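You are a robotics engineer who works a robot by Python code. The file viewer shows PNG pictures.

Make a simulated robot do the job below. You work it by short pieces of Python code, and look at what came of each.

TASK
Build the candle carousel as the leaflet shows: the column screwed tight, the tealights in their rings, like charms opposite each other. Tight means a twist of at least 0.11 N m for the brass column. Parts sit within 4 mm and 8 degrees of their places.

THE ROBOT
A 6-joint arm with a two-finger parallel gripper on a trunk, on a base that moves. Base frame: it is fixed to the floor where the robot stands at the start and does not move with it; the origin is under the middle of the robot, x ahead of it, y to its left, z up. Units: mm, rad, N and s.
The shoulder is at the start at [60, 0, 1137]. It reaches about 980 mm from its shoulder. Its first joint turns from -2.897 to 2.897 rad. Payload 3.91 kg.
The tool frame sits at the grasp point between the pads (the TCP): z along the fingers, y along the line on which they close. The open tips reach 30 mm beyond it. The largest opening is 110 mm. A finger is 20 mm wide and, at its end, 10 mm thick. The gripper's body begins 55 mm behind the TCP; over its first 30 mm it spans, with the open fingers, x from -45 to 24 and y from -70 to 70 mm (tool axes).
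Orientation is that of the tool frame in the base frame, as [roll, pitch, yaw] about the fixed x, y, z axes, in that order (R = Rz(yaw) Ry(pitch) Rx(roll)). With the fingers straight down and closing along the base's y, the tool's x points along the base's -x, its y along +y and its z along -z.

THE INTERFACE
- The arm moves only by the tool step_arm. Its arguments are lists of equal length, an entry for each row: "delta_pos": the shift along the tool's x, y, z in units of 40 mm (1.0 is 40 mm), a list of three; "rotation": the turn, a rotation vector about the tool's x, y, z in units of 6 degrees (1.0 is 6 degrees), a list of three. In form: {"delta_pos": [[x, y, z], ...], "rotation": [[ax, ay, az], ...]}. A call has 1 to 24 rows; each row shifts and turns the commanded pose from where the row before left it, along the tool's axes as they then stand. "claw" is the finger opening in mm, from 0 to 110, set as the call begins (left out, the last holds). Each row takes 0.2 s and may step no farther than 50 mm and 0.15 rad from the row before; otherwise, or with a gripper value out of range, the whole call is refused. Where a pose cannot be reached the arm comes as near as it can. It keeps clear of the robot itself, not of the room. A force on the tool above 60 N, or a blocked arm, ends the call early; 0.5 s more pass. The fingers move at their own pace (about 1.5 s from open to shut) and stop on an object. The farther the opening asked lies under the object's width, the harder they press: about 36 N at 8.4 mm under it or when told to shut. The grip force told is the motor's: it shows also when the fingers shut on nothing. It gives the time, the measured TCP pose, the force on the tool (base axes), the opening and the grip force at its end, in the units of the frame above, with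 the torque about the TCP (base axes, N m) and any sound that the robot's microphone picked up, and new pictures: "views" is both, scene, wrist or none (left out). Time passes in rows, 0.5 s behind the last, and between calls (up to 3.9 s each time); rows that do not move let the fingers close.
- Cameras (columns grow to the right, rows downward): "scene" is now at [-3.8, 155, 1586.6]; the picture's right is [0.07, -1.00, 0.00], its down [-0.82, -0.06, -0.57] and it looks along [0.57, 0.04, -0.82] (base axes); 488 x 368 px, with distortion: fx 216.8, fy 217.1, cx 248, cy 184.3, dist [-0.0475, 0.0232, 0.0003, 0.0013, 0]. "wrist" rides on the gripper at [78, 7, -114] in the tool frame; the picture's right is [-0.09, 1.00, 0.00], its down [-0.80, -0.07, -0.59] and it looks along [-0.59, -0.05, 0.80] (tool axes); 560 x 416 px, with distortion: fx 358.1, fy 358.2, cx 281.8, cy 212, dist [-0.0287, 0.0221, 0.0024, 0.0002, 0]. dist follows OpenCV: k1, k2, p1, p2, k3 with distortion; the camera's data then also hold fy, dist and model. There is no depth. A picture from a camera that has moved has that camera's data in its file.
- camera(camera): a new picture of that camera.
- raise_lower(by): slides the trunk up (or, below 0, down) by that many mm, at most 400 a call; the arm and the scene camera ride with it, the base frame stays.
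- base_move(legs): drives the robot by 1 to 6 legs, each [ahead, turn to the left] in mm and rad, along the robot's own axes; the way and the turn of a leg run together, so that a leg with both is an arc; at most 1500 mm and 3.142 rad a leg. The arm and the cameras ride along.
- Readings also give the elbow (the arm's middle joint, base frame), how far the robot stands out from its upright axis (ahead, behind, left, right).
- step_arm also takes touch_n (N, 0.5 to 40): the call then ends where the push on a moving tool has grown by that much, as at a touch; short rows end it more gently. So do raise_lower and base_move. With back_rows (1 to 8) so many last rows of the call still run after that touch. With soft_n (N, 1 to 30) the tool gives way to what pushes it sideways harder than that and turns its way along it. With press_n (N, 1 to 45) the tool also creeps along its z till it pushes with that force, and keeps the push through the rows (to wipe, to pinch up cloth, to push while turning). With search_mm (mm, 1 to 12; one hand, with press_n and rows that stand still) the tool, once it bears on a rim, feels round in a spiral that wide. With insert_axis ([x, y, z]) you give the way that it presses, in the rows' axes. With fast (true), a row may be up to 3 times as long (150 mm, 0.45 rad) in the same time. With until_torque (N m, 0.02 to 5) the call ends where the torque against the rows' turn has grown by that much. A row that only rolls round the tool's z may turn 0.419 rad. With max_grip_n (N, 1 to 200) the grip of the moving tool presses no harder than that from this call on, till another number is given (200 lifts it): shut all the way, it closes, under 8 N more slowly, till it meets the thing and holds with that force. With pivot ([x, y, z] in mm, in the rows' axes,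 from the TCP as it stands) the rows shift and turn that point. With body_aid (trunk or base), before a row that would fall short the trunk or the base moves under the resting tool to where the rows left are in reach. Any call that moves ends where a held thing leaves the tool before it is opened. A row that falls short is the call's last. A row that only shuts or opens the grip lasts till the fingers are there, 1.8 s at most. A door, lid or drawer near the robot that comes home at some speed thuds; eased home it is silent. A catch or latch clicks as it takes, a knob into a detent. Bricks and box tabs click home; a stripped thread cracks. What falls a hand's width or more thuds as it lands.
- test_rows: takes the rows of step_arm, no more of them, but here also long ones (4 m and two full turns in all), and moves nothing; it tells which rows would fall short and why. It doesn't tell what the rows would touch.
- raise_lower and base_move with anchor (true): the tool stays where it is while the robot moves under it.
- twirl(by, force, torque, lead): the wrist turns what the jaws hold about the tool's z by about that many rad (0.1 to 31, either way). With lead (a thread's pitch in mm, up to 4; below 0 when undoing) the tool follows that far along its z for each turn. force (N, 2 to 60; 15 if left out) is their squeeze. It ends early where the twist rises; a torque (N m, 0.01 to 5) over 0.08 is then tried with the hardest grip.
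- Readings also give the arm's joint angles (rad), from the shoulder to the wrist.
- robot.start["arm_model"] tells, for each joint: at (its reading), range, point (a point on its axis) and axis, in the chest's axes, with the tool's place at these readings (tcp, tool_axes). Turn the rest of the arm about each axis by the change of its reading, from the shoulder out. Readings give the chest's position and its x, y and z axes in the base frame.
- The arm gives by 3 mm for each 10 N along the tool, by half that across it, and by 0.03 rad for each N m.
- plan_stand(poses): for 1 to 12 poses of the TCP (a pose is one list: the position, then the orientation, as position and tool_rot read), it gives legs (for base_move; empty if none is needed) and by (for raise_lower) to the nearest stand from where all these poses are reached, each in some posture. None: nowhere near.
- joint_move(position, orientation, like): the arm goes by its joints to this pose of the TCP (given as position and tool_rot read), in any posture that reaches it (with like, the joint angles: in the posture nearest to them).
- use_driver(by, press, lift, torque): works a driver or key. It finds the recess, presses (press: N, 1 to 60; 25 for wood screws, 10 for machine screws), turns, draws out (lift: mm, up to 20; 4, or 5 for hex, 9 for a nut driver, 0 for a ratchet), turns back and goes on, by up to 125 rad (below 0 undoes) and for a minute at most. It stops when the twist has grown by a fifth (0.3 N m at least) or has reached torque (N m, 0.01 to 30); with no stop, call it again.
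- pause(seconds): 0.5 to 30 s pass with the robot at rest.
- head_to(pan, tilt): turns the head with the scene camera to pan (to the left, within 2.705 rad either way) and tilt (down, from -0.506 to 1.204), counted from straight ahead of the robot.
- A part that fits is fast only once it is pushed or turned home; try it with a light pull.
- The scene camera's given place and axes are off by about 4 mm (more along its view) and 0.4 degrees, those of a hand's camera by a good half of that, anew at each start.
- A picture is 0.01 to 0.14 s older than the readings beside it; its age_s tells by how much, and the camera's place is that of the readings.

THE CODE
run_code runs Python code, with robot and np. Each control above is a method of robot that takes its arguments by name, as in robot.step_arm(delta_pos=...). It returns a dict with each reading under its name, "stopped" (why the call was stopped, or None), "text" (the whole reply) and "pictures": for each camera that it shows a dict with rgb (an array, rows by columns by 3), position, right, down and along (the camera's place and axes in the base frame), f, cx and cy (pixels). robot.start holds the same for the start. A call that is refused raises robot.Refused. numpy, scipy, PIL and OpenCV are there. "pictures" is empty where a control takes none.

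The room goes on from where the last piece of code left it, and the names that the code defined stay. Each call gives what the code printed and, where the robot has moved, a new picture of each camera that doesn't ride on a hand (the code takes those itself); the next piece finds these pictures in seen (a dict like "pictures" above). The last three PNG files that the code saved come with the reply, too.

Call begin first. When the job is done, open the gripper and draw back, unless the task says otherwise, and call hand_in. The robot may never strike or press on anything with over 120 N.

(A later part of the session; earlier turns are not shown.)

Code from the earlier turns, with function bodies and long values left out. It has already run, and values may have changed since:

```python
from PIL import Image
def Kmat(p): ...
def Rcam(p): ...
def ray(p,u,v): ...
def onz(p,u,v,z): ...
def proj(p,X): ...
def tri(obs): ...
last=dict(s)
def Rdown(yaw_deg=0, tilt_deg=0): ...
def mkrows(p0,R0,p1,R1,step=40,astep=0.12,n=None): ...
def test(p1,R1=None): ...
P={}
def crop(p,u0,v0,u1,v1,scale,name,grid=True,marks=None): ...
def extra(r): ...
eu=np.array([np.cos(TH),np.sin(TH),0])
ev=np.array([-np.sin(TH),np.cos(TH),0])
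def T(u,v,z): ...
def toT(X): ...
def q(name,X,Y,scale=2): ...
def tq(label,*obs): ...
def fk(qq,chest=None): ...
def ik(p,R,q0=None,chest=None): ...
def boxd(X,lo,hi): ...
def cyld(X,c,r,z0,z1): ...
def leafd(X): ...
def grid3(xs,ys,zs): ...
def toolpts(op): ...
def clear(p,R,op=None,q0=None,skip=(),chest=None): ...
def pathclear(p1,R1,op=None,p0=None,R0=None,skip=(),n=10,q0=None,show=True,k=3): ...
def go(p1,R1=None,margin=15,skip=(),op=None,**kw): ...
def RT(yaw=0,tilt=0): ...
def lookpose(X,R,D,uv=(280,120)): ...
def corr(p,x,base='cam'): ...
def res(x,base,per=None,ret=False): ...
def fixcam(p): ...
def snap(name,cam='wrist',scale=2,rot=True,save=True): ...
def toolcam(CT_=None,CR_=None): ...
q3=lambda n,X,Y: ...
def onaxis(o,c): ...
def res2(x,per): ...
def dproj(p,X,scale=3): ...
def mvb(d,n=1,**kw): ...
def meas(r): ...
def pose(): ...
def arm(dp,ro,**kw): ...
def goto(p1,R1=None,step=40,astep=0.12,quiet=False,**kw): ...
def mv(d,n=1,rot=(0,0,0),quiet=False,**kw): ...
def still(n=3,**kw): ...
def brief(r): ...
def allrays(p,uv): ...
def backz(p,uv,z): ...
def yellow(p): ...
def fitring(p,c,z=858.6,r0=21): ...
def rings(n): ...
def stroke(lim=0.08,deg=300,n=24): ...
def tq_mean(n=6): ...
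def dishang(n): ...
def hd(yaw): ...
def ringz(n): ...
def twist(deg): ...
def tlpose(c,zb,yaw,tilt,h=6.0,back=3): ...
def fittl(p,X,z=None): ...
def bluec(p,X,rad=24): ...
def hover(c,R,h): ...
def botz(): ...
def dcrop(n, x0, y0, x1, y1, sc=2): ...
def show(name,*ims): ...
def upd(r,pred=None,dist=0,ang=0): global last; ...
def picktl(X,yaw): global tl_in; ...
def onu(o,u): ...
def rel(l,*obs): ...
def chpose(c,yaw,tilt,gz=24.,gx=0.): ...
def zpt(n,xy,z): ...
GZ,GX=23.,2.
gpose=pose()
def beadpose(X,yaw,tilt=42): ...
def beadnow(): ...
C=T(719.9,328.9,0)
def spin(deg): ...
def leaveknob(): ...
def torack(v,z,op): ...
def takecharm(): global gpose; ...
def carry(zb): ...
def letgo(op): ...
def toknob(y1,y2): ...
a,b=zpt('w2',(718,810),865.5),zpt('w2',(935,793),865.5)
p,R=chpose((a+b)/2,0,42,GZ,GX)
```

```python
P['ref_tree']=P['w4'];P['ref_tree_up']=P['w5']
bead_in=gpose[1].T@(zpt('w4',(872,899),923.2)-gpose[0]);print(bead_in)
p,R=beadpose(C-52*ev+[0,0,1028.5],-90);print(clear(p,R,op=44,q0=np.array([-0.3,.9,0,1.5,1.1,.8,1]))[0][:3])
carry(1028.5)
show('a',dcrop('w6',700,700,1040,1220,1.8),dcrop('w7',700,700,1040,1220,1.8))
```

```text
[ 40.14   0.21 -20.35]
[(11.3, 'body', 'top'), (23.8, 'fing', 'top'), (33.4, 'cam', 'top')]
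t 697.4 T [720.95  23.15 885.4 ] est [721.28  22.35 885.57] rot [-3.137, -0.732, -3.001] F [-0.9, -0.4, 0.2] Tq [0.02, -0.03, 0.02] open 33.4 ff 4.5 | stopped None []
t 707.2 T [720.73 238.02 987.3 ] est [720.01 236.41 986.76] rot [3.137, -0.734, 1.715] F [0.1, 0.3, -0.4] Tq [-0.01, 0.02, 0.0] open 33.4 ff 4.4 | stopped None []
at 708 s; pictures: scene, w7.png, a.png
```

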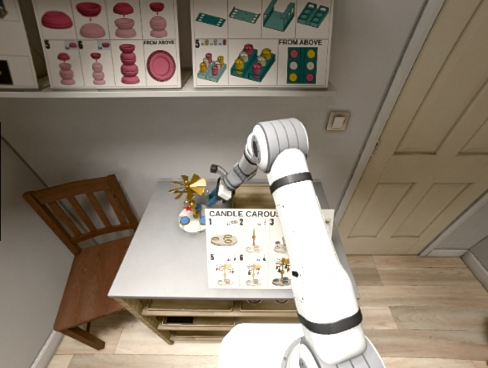

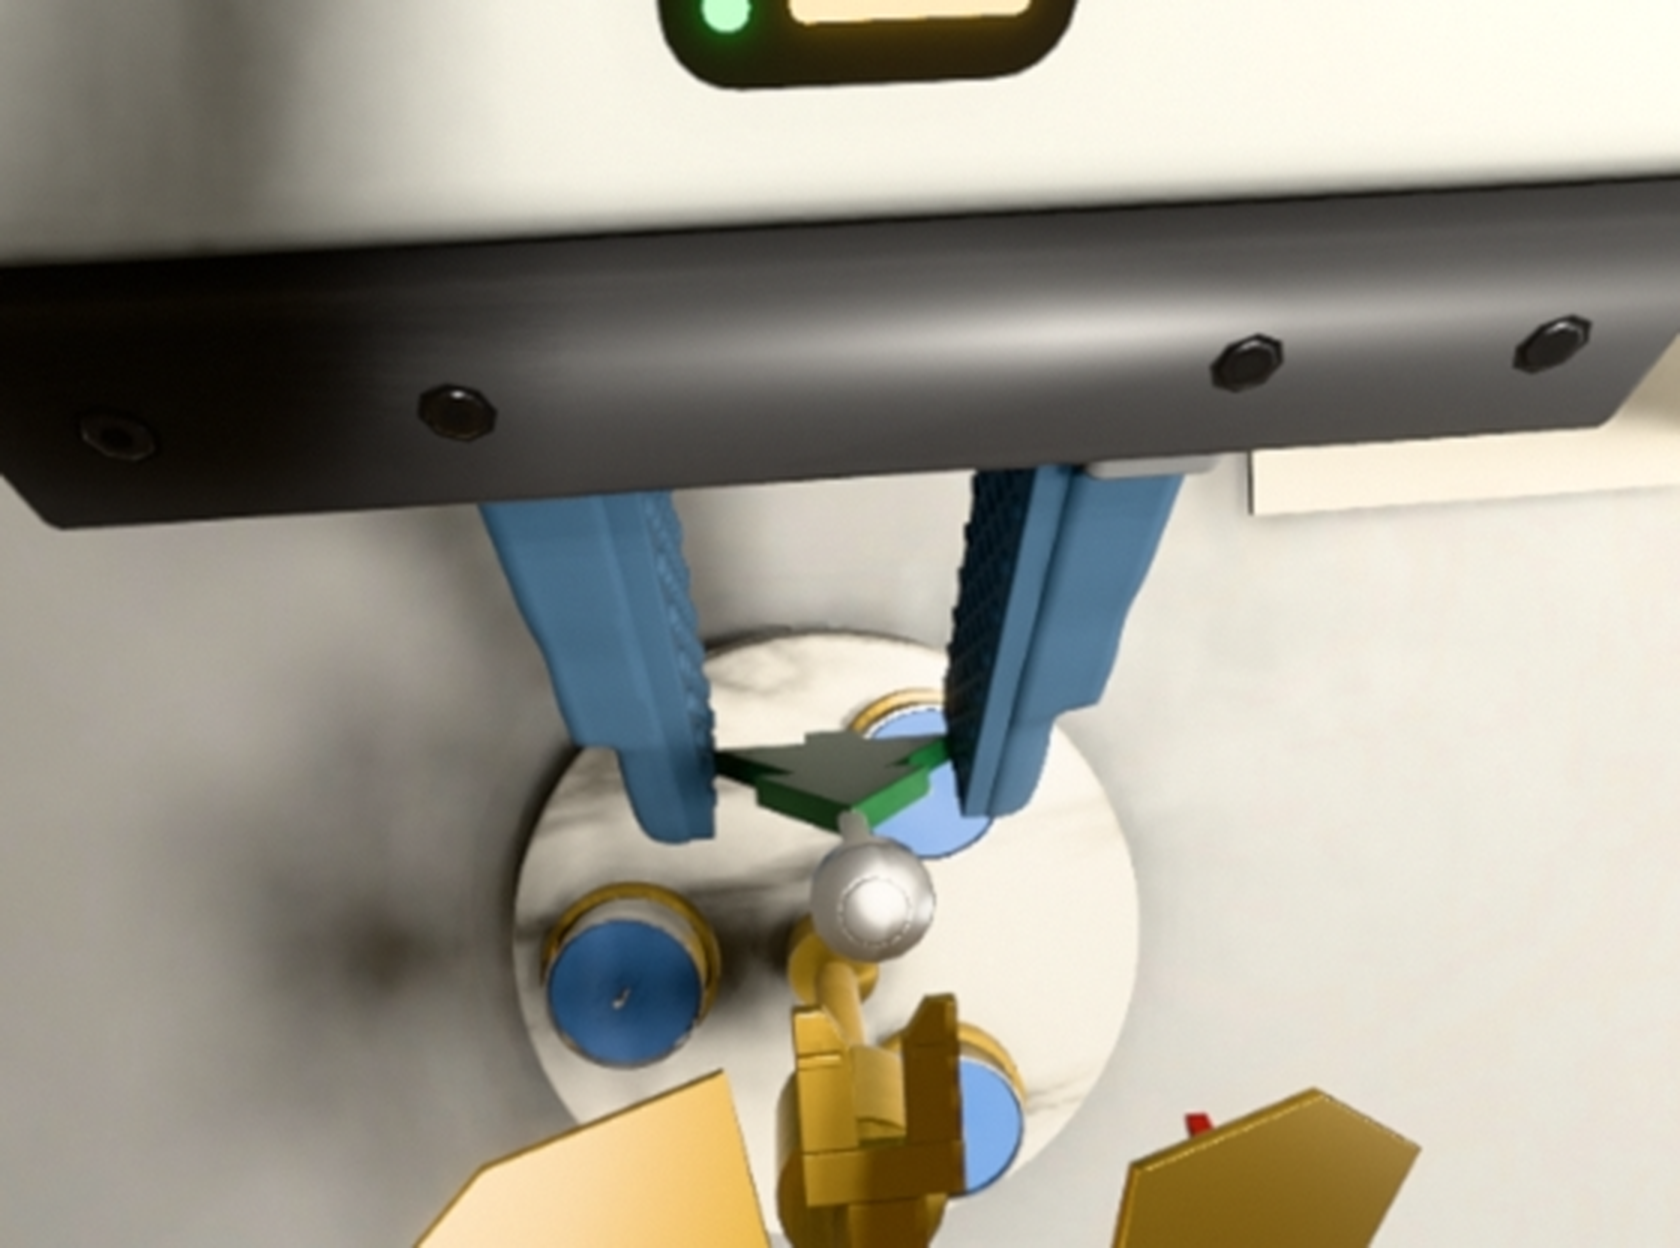

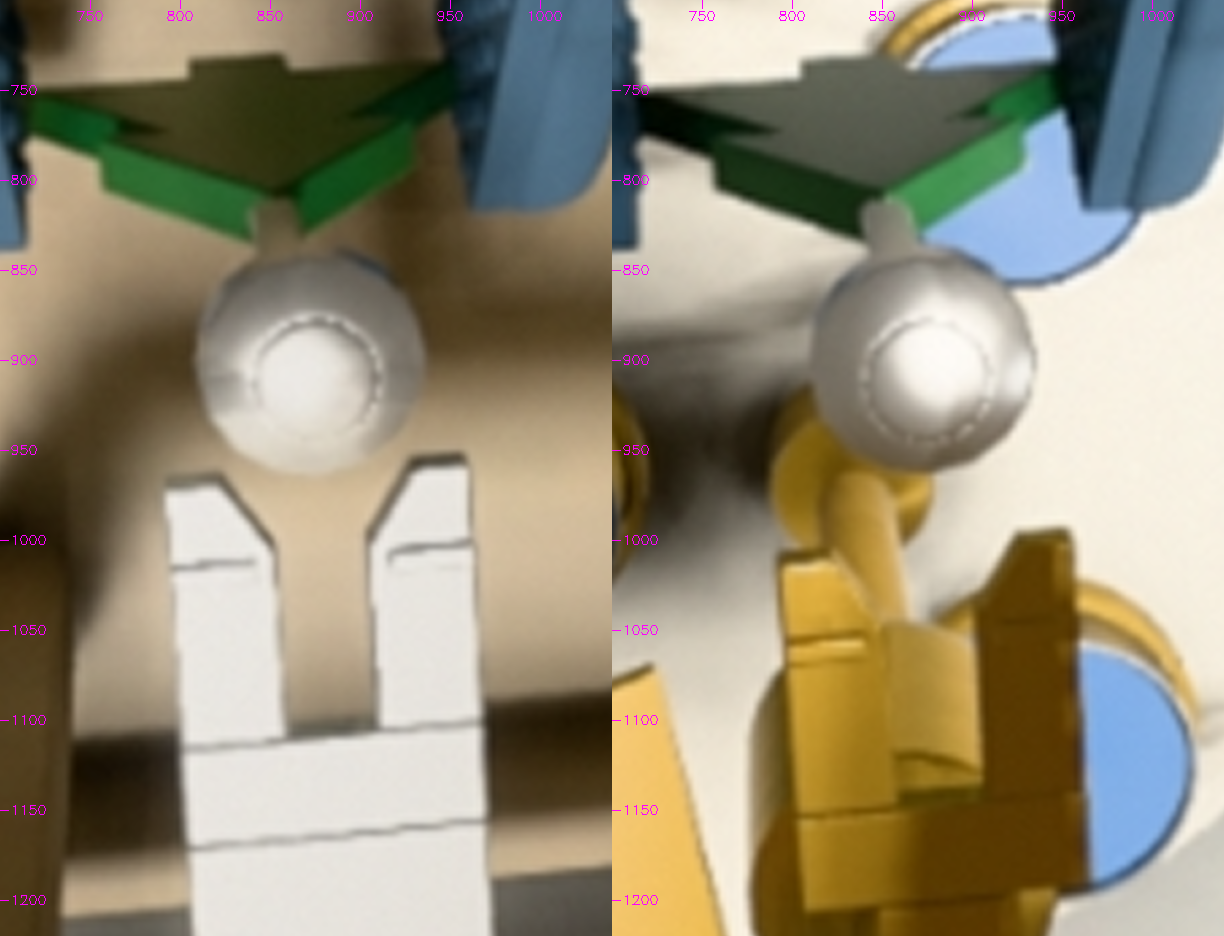

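```python
p,R=pose(); print(toT(p))
snap('w7b',scale=3)
```

```text
[720.01 236.41 986.76]
at 708 s; pictures: w7b.png
```

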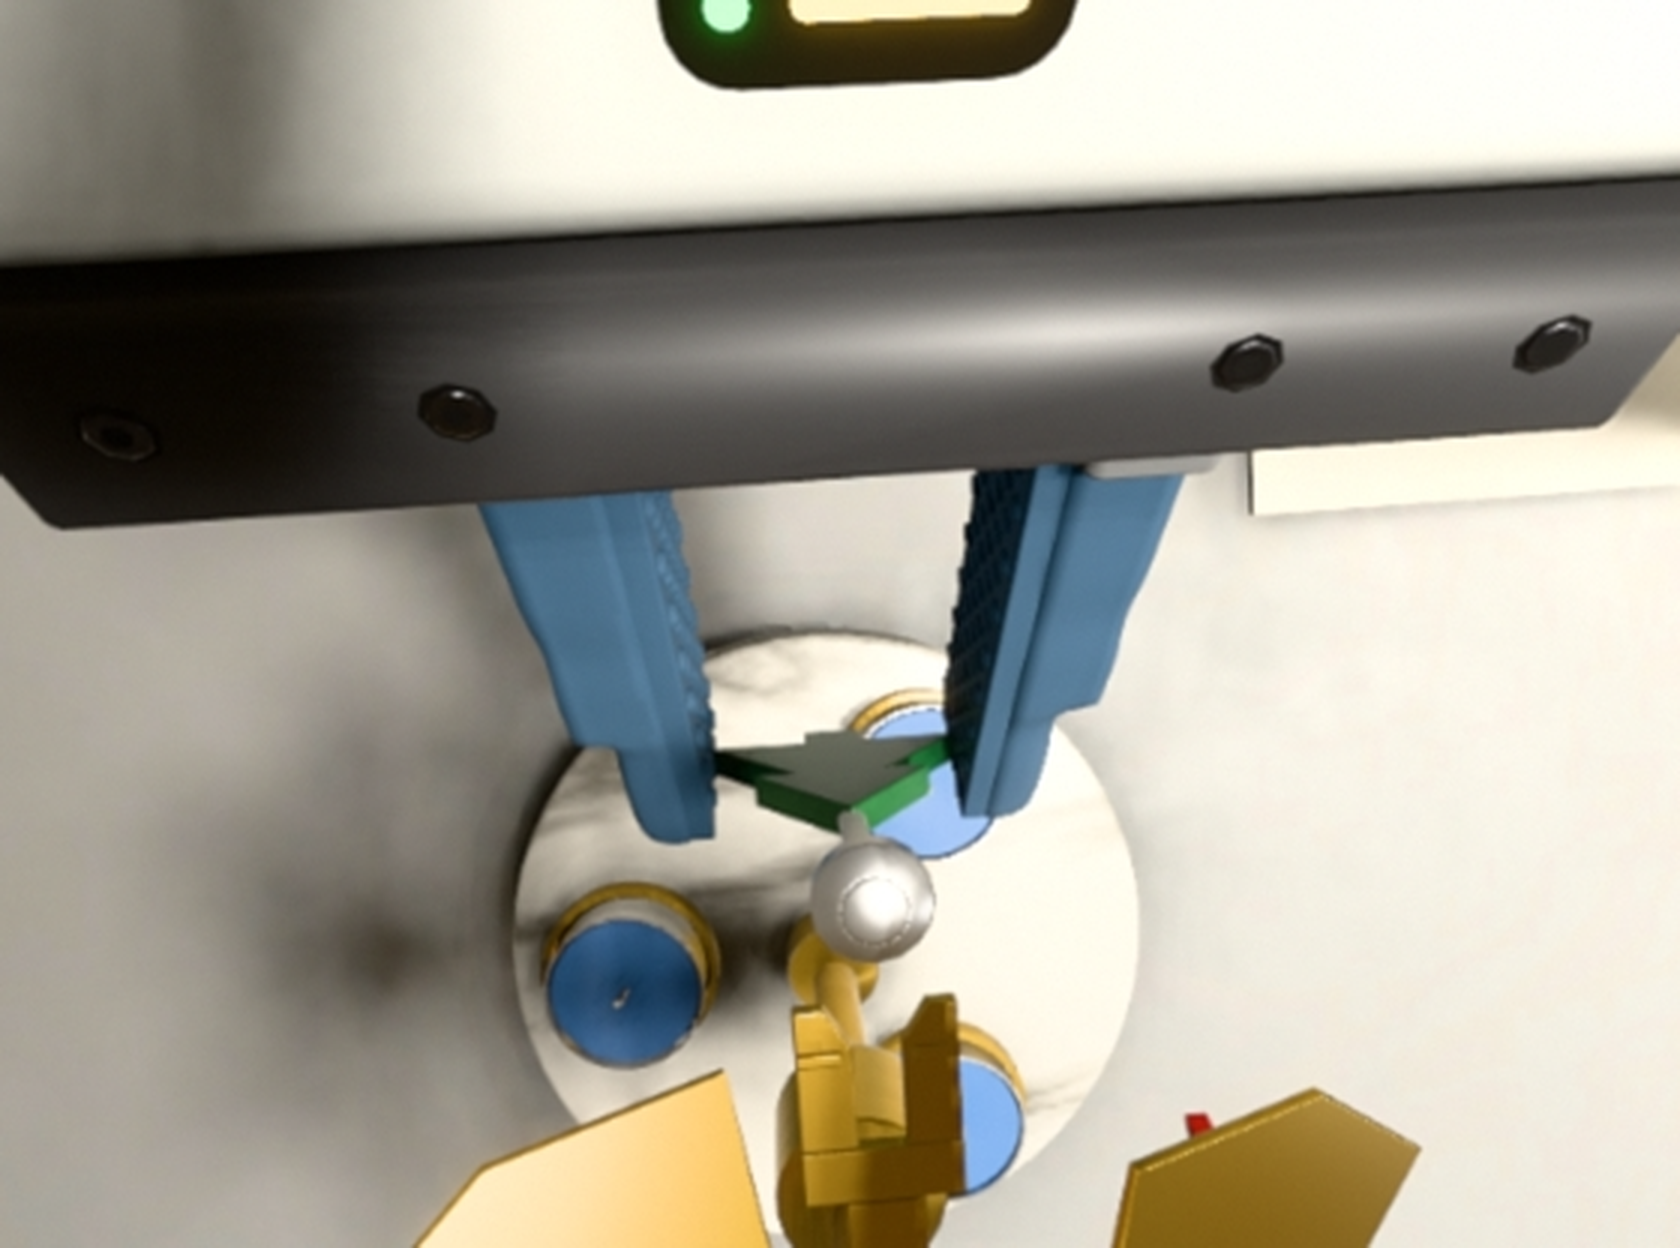

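```python
mvb(11.5*ev+0.4*eu,5);still(2);snap('x1',save=False)
show('a',dcrop('x1',660,700,1080,1160,1.8),dcrop('ref_tree_up',660,700,1080,1160,1.8))
print(beadnow())
```

```text
t 709.1 T [720.21 248.6  987.5 ] est [720.36 248.09 986.95] rot [3.137, -0.731, 1.714] F [0.2, -0.1, 0.3] Tq [-0.02, -0.03, 0.01] open 33.4 ff 4.0 | stopped None []
[ 720.57  264.45 1029.12]
at 710 s; pictures: scene, a.png
```

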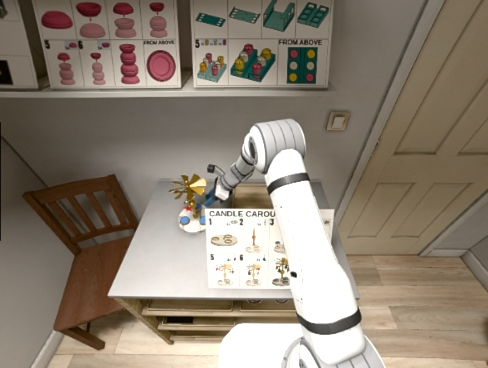

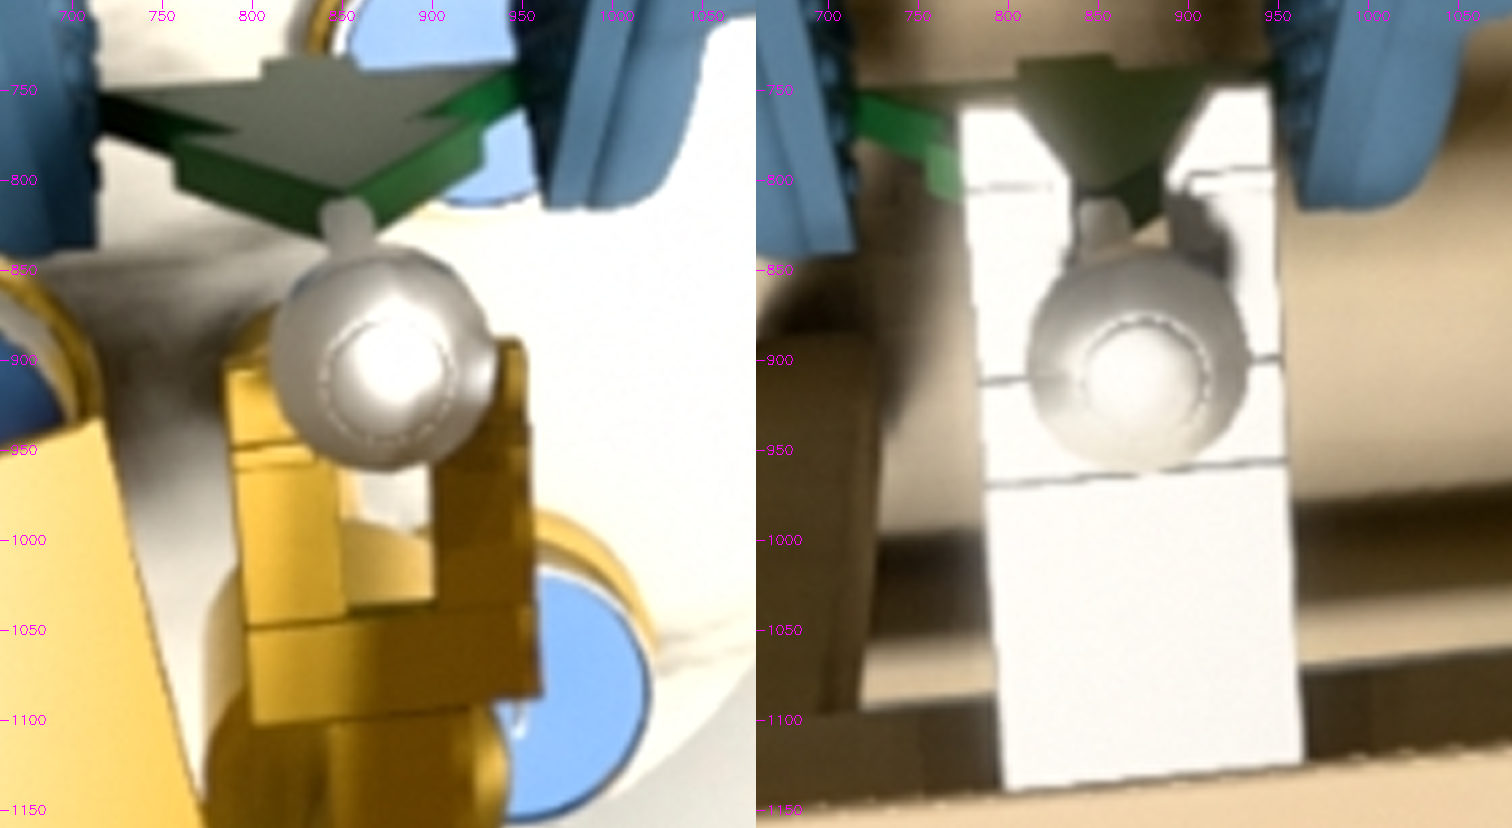

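```python
for z in (1018,1020,1022.2,1024):
    a=toT(zpt('x1',(797,1049),z));b=toT(zpt('x1',(958,1036),z))
    print(z,a,b,np.linalg.norm(a-b),(a+b)/2)
for z in (915,917,919):
    a=toT(zpt('ref_tree_up',(783,912),z));b=toT(zpt('ref_tree_up',(951,899),z))
    print(z,a,b,np.linalg.norm(a-b),(a+b)/2)
p,R=P['ref_tree_up']['tcp'];print(toT(p+R@bead_in))
p,R=P['ref_tree']['tcp'];print(toT(p+R@bead_in))
```

```text
1018 [ 728.27  283.49 1018.  ] [ 712.1   283.74 1018.  ] 16.174952758645393 [ 720.19  283.61 1018.  ]
1020 [ 728.25  282.43 1020.  ] [ 712.39  282.68 1020.  ] 15.856797600762372 [ 720.32  282.56 1020.  ]
1022.2 [ 728.22  281.27 1022.2 ] [ 712.71  281.52 1022.2 ] 15.506826927091272 [ 720.46  281.39 1022.2 ]
1024 [ 728.19  280.32 1024.  ] [ 712.97  280.56 1024.  ] 15.220487284996567 [ 720.58  280.44 1024.  ]
915 [679.79  30.39 915.  ] [679.59  13.54 915.  ] 16.849036552061445 [679.69  21.96 915.  ]
917 [680.57  30.36 917.  ] [680.37  13.84 917.  ] 16.522256199288893 [680.47  22.1  917.  ]
919 [681.34  30.33 919.  ] [681.15  14.14 919.  ] 16.195475846516334 [681.25  22.24 919.  ]
[685.14  22.38 927.59]
[684.99  22.35 923.2 ]
at 710 s; pictures: none, as the robot has not moved
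```

```python
mvb(10*ev+[0,0,-2.2],5);still(2);snap('x2',save=False)
show('a',dcrop('x2',660,700,1080,1160,1.8),dcrop('ref_tree_up',660,700,1080,1160,1.8))
print(beadnow())
```

```text
t 711.0 T [719.23 257.33 984.8 ] est [720.19 258.03 984.91] rot [3.137, -0.731, 1.714] F [-0.6, 0.3, -0.1] Tq [0.0, 0.01, 0.0] open 33.4 ff 4.6 | stopped None []
[ 720.31  274.28 1026.88]
at 712 s; pictures: scene, a.png
```

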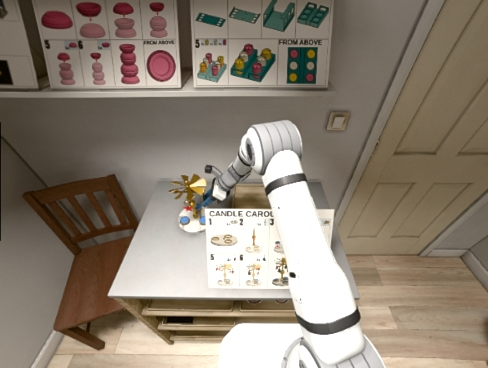

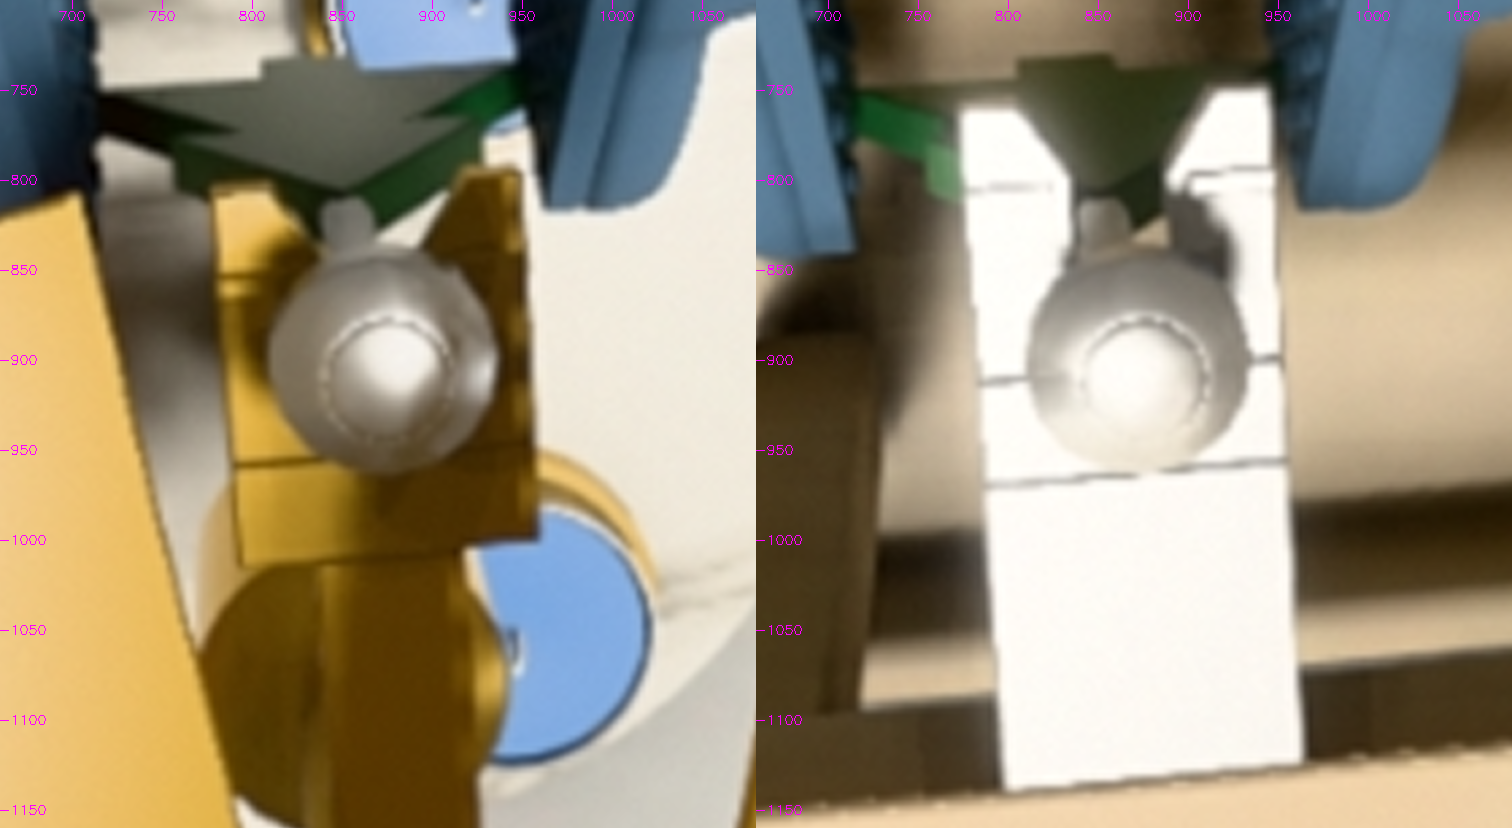

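```python
mvb(4.4*ev-0.2*eu,3);mvb((0,0,-3),3);still(2);snap('x3',save=False)
show('a',dcrop('x3',660,700,1080,1160,1.8),dcrop('ref_tree',660,700,1080,1160,1.8))
print(beadnow())
```

```text
t 712.5 T [718.55 263.18 985.2 ] est [719.71 262.58 984.97] rot [3.135, -0.73, 1.717] F [0.1, 0.0, -0.3] Tq [-0.01, 0.0, 0.04] open 33.4 ff 4.3 | stopped None []
t 713.2 T [719.97 261.77 982.  ] est [719.75 262.42 981.98] rot [3.138, -0.73, 1.715] F [-0.7, -0.4, 0.1] Tq [-0.01, -0.03, 0.02] open 33.4 ff 4.5 | stopped None []
[ 719.85  278.7  1023.93]
at 714 s; pictures: scene, a.png
```

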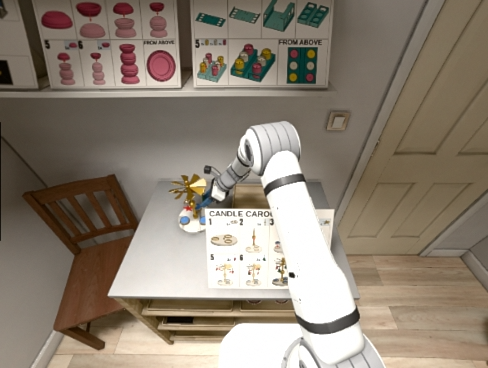

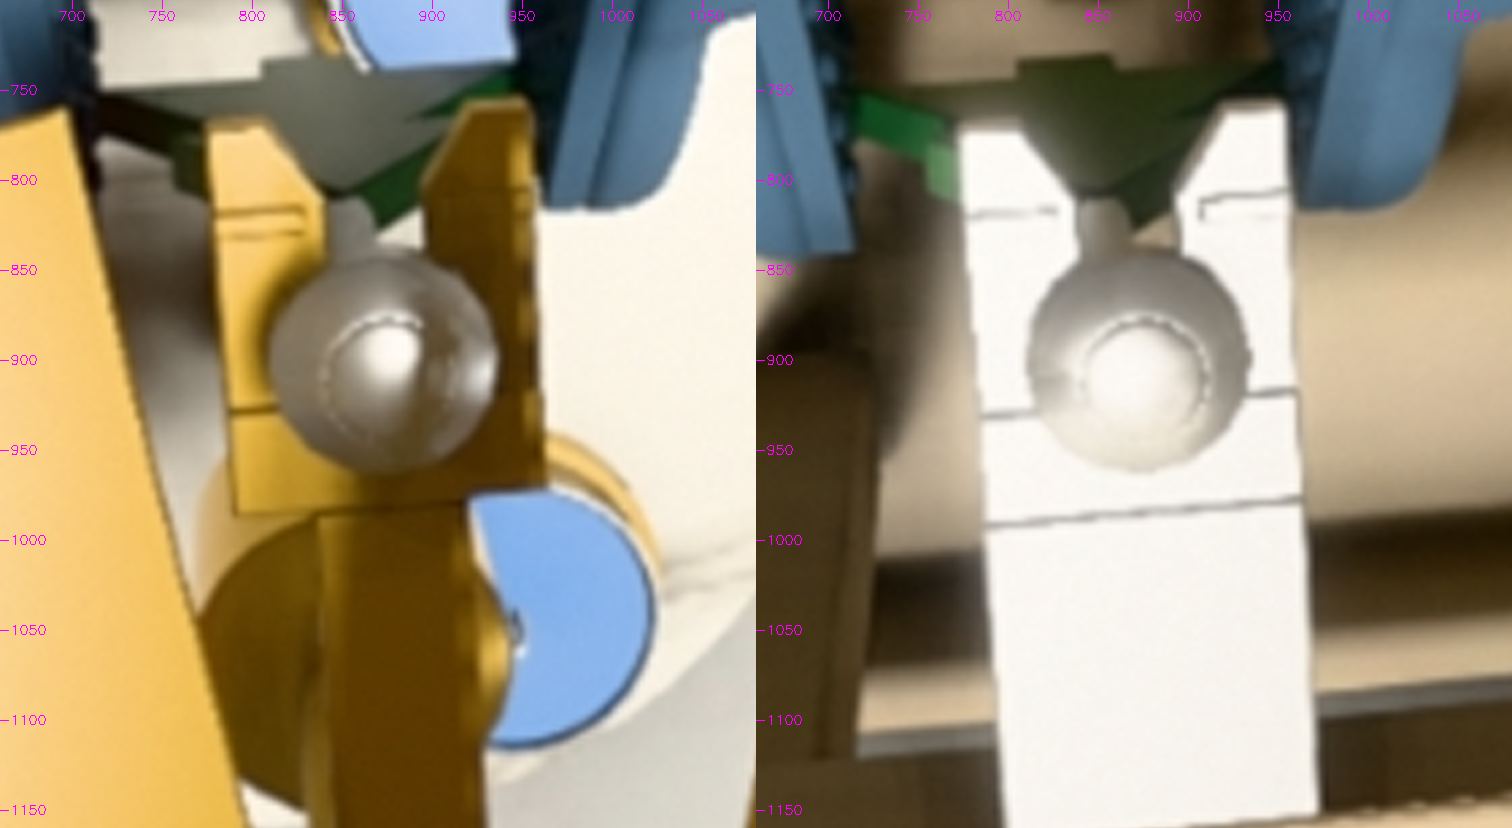

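```python
mvb((0,0,-1.0),2);still(2);snap('x4',save=False);letgo(44)
```

```text
t 714.5 T [720.02 261.46 980.8 ] est [719.8  262.24 980.94] rot [3.138, -0.73, 1.715] F [0.2, -0.6, 0.0] Tq [-0.01, 0.0, -0.04] open 33.4 ff 4.5 | stopped None []
t 716.8 T [719.53 262.23 980.7 ] est [719.75 262.24 980.9 ] rot [3.138, -0.73, 1.715] F [0.2, -0.7, -0.1] Tq [0.01, -0.02, 0.02] open 44.2 ff 0.0 | stopped None ['mean force: [0.18, -0.11, -0.21]']
t 720.1 T [719.49 217.29 989.1 ] est [719.71 217.25 988.94] rot [3.138, -0.73, 1.715] F [0.1, 0.4, 0.0] Tq [0.01, -0.01, -0.02] open 44.2 ff 0.0 | stopped None []
at 722 s; pictures: scene, x6.png, a.png
```

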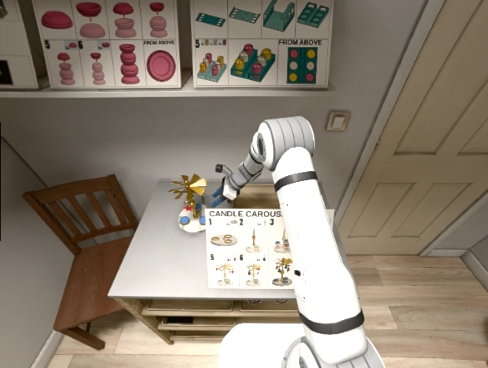

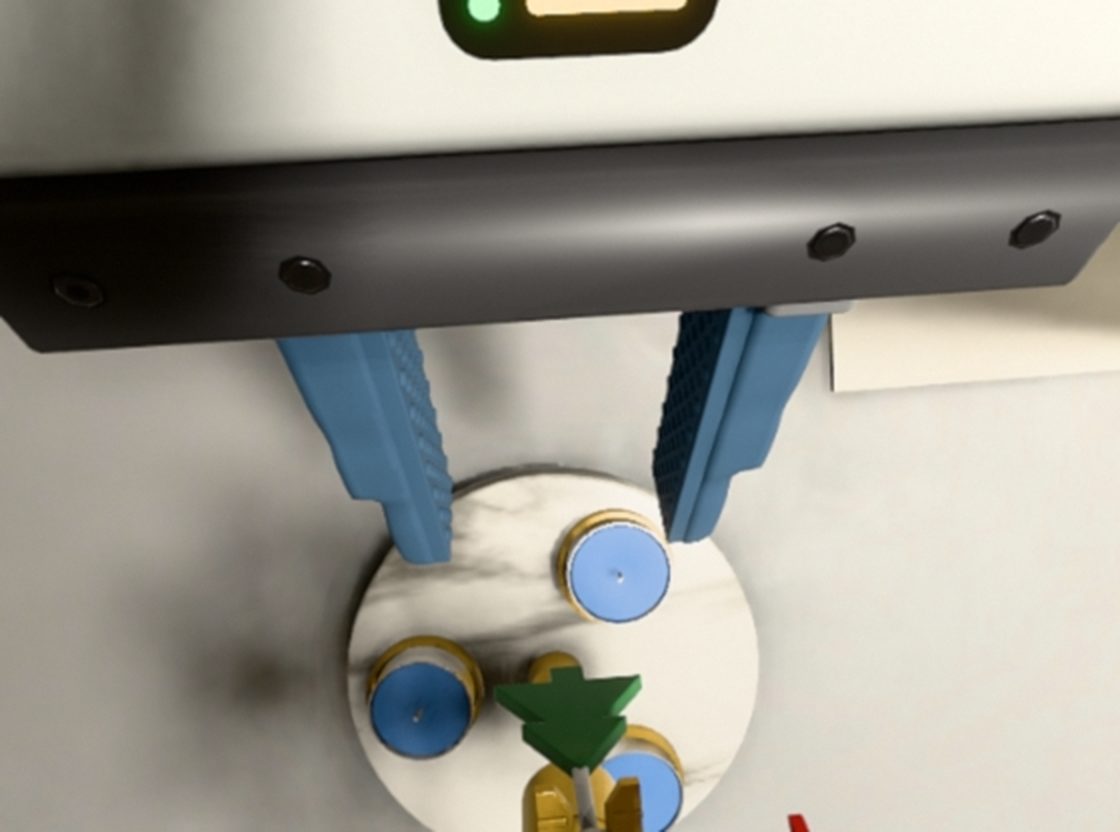

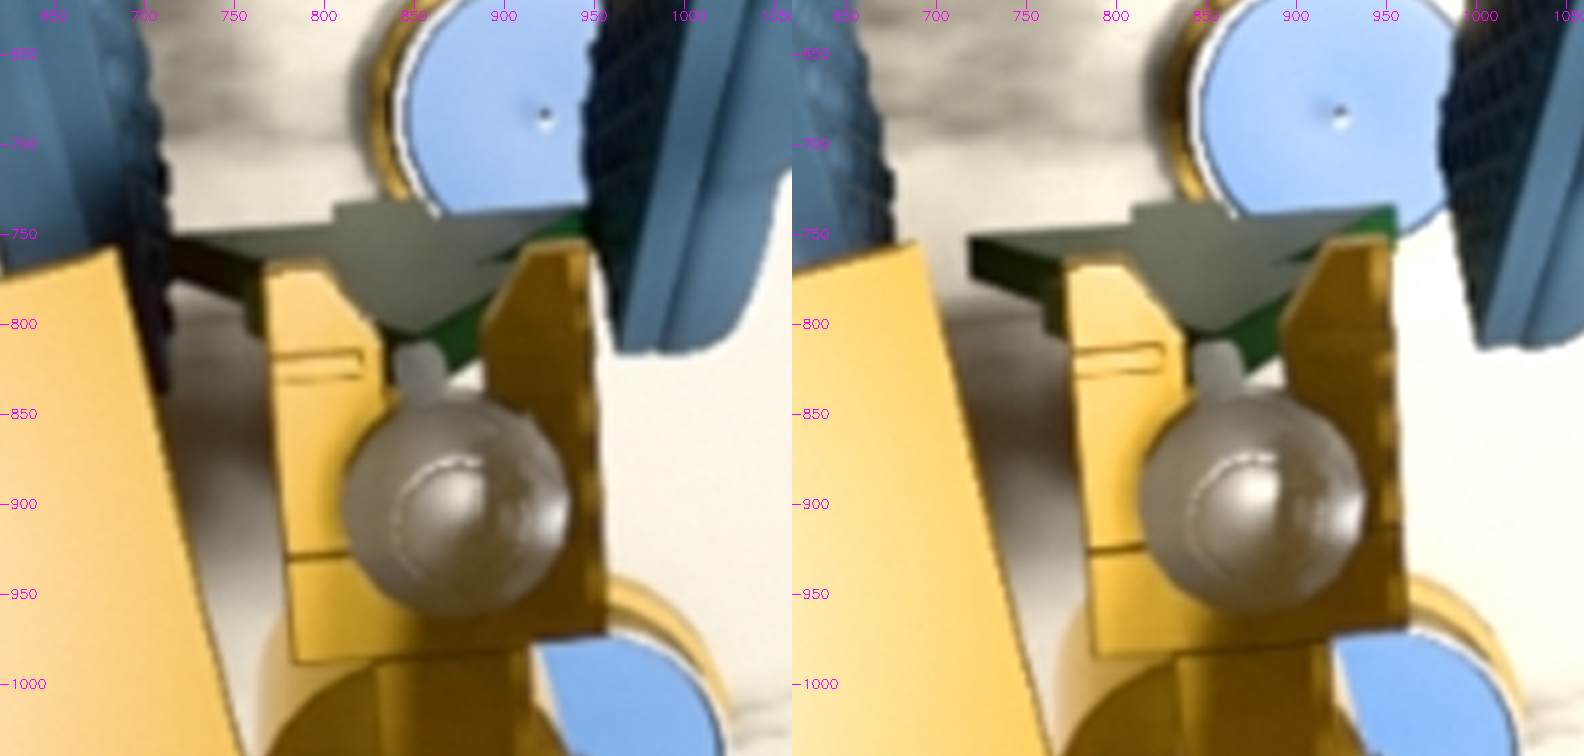

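```python
toknob(0,-90)
```

```text
clear [(14.6, 'fing', 'top'), (24.4, 'fore', 'shelf'), (30.4, 'wrist', 'shelf')] ikerr 0.0 q [-0.6   0.88  0.    0.99 -0.    1.27  0.61]
Traceback (most recent call last):
  File "code119", line 1, in <module>
    toknob(0,-90)
    ~~~~~~^^^^^^^
  File "code108", line 4, in toknob
    go(C+[0,0,1130],RT(y1,0),step=15,quiet=True);still(2);goto(C+[0,0,1122],RT(y1,0),step=4,quiet=True);still(2)
    ~~^^^^^^^^^^^^^^^^^^^^^^^^^^^^^^^^^^^^^^^^^^
  File "code13", line 49, in go
    pathclear(p1,R1,op=op,skip=skip); raise RuntimeError('path not clear')
                                      ^^^^^^^^^^^^^^^^^^^^^^^^^^^^^^^^^^^^
RuntimeError: path not clear
at 726 s; pictures: scene
```

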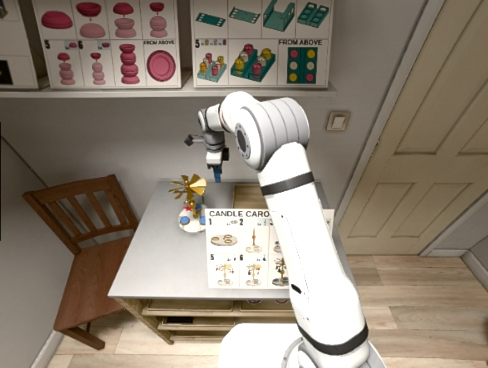

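```python
def toknob2(y1,y2):
    go(C+[0,0,1130],RT(y1,0),step=15,margin=12);still(2);goto(C+[0,0,1122],RT(y1,0),step=4,quiet=True);still(2)
    go(C+[0,0,1098],RT(y1,0),step=6,margin=3);still(2);snap('r1',save=False)
    go(C+[0,0,1098],RT(y2,0),margin=3,astep=0.09);still(2);snap('r2',save=False)
    show('a',dcrop('r1',600,560,1080,1000,1.6),dcrop('r2',600,560,1080,1000,1.6))
print(toT(pose()[0]),last['opening'])
toknob2(0,-90)
```

```text
[ 716.66  200.04 1132.11] 39.9
t 729.1 T [ 719.73  329.68 1130.7 ] est [ 719.81  329.31 1130.37] rot [3.14, 0.003, -3.002] F [-0.2, 0.5, -0.5] Tq [-0.02, 0.0, 0.02] open 37.0 ff 0.2 | stopped None []
t 734.2 T [ 719.28  327.22 1097.7 ] est [ 719.76  328.53 1097.93] rot [-3.139, 0.002, -3.002] F [-0.7, -0.5, 0.4] Tq [0.01, 0.03, -0.02] open 37.1 ff 0.1 | stopped None []
t 739.3 T [ 719.39  329.42 1097.5 ] est [ 719.65  329.16 1097.76] rot [3.137, 0.003, 1.712] F [0.1, 0.8, 0.0] Tq [0.01, 0.01, 0.0] open 36.5 ff 0.0 | stopped None []
at 740 s; pictures: scene, a.png
```

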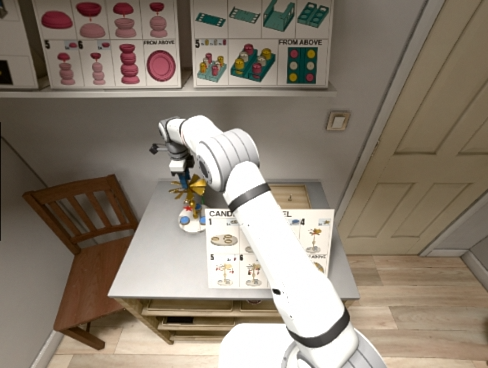

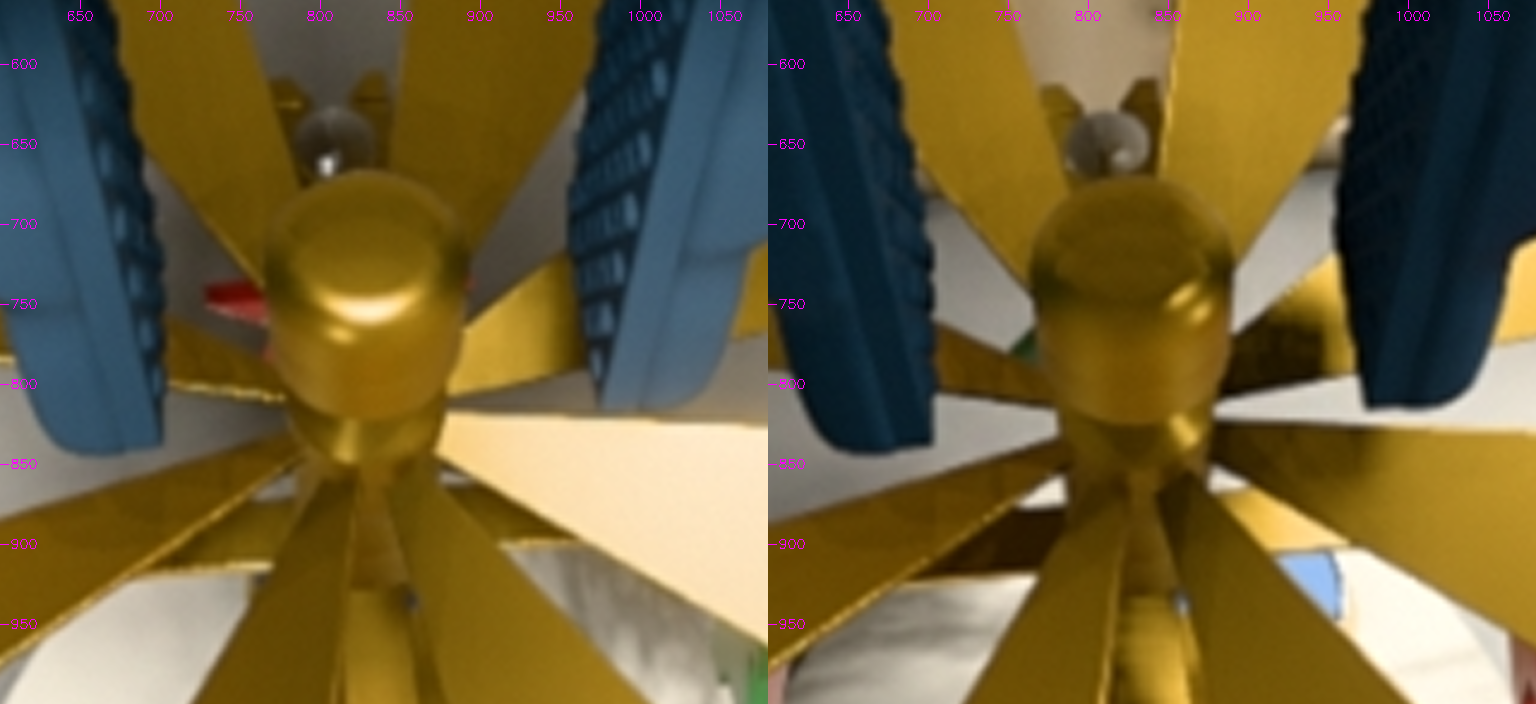

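```python
mvb(0.5*eu+0.4*ev,2);still(2);spin(180)
```

```text
t 740.6 T [ 721.3   330.77 1097.4 ] est [ 720.3   329.92 1097.52] rot [3.137, 0.003, 1.714] F [-0.3, -0.7, 0.2] Tq [-0.01, 0.01, 0.03] open 36.5 ff 0.0 | stopped None []
t 744.6 T [ 721.34  330.36 1097.7 ] est [ 720.55  330.03 1097.56] rot [3.137, 0.003, 1.714] F [-0.2, 0.3, -0.4] Tq [0.03, -0.01, -0.02] open 17.3 ff 4.4 | stopped None ['mean force: [0.0, 0.07, -0.05]']
[-0.2, 0.2, 0.0] [0.0, 0.0, 0.04] None []
[-0.1, -0.8, 0.6] [-0.03, -0.03, -0.01] None []
[0.1, -0.5, 0.8] [-0.03, 0.01, 0.0] None []
[-0.6, 0.6, -0.6] [0.03, 0.02, -0.04] None []
at 761 s; pictures: scene, r4.png
```

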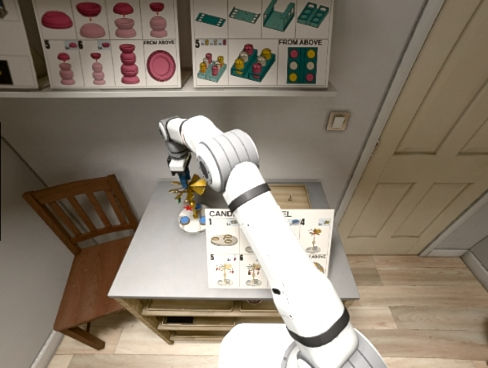

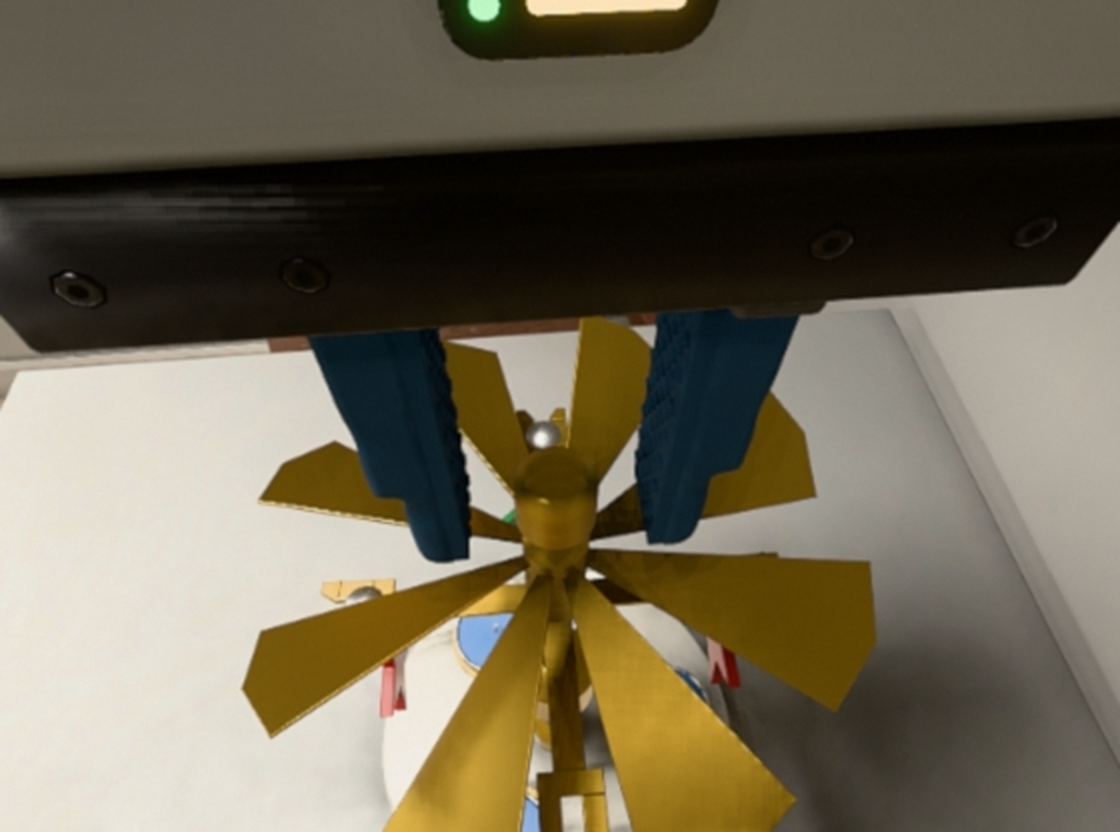

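```python
leaveknob()
torack(-98.3,864.8,46)
snap('w2',scale=3);print(toT(pose()[0]))
```

```text
t 774.4 T [711.09 -97.26 892.9 ] est [711.36 -97.98 894.04] rot [-3.141, -0.737, -3.003] F [0.4, 0.7, -0.2] Tq [0.01, -0.02, -0.03] open 46.4 ff 0.1 | stopped None []
[711.36 -97.98 894.04]
at 775 s; pictures: scene, w2.png
```

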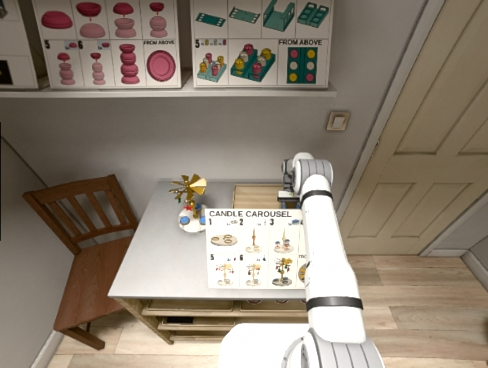

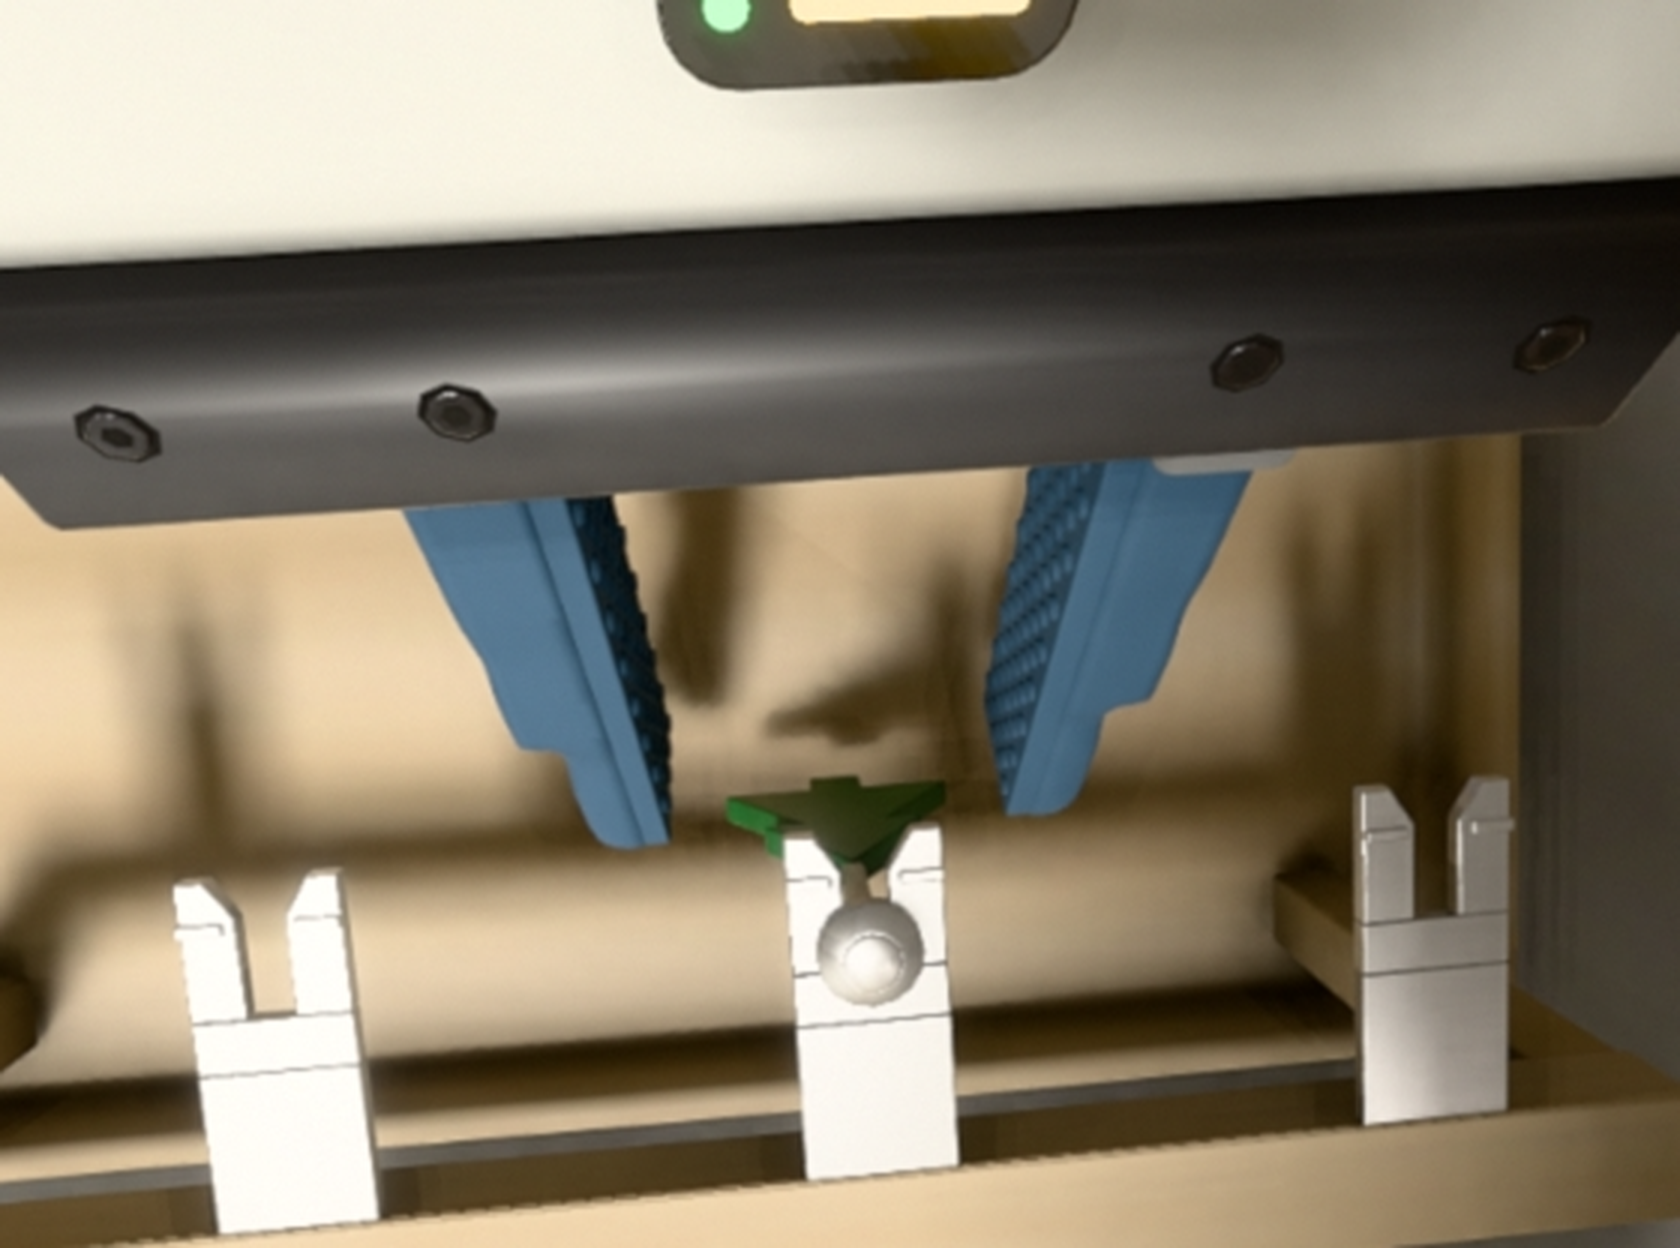

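```python
a=zpt('w2',(727,809),865.5);b=zpt('w2',(944,793),865.5);mid=(a+b)/2
print(toT(a),toT(b),toT(mid),np.linalg.norm(a-b), toT(zpt('w2',(870,951),923.2)))
p,R=chpose(mid,0,42,GZ,GX); go(p,R,skip=('rack',),step=4,margin=8);still(2);snap('w3',save=False)
show('a',dcrop('w3',640,680,1080,1060,1.8),dcrop('ref_tree',640,680,1080,1060,1.8))
```

```text
[684.38 -81.55 865.5 ] [ 684.   -115.06  865.5 ] [684.19 -98.3  865.5 ] 33.51024262587064 [684.86 -98.11 923.2 ]
t 776.1 T [700.95 -98.95 879.5 ] est [701.04 -98.47 880.8 ] rot [-3.141, -0.737, -3.003] F [-0.1, 0.1, 0.1] Tq [-0.02, 0.0, 0.04] open 46.4 ff 0.2 | stopped None []
at 777 s; pictures: scene, a.png
```

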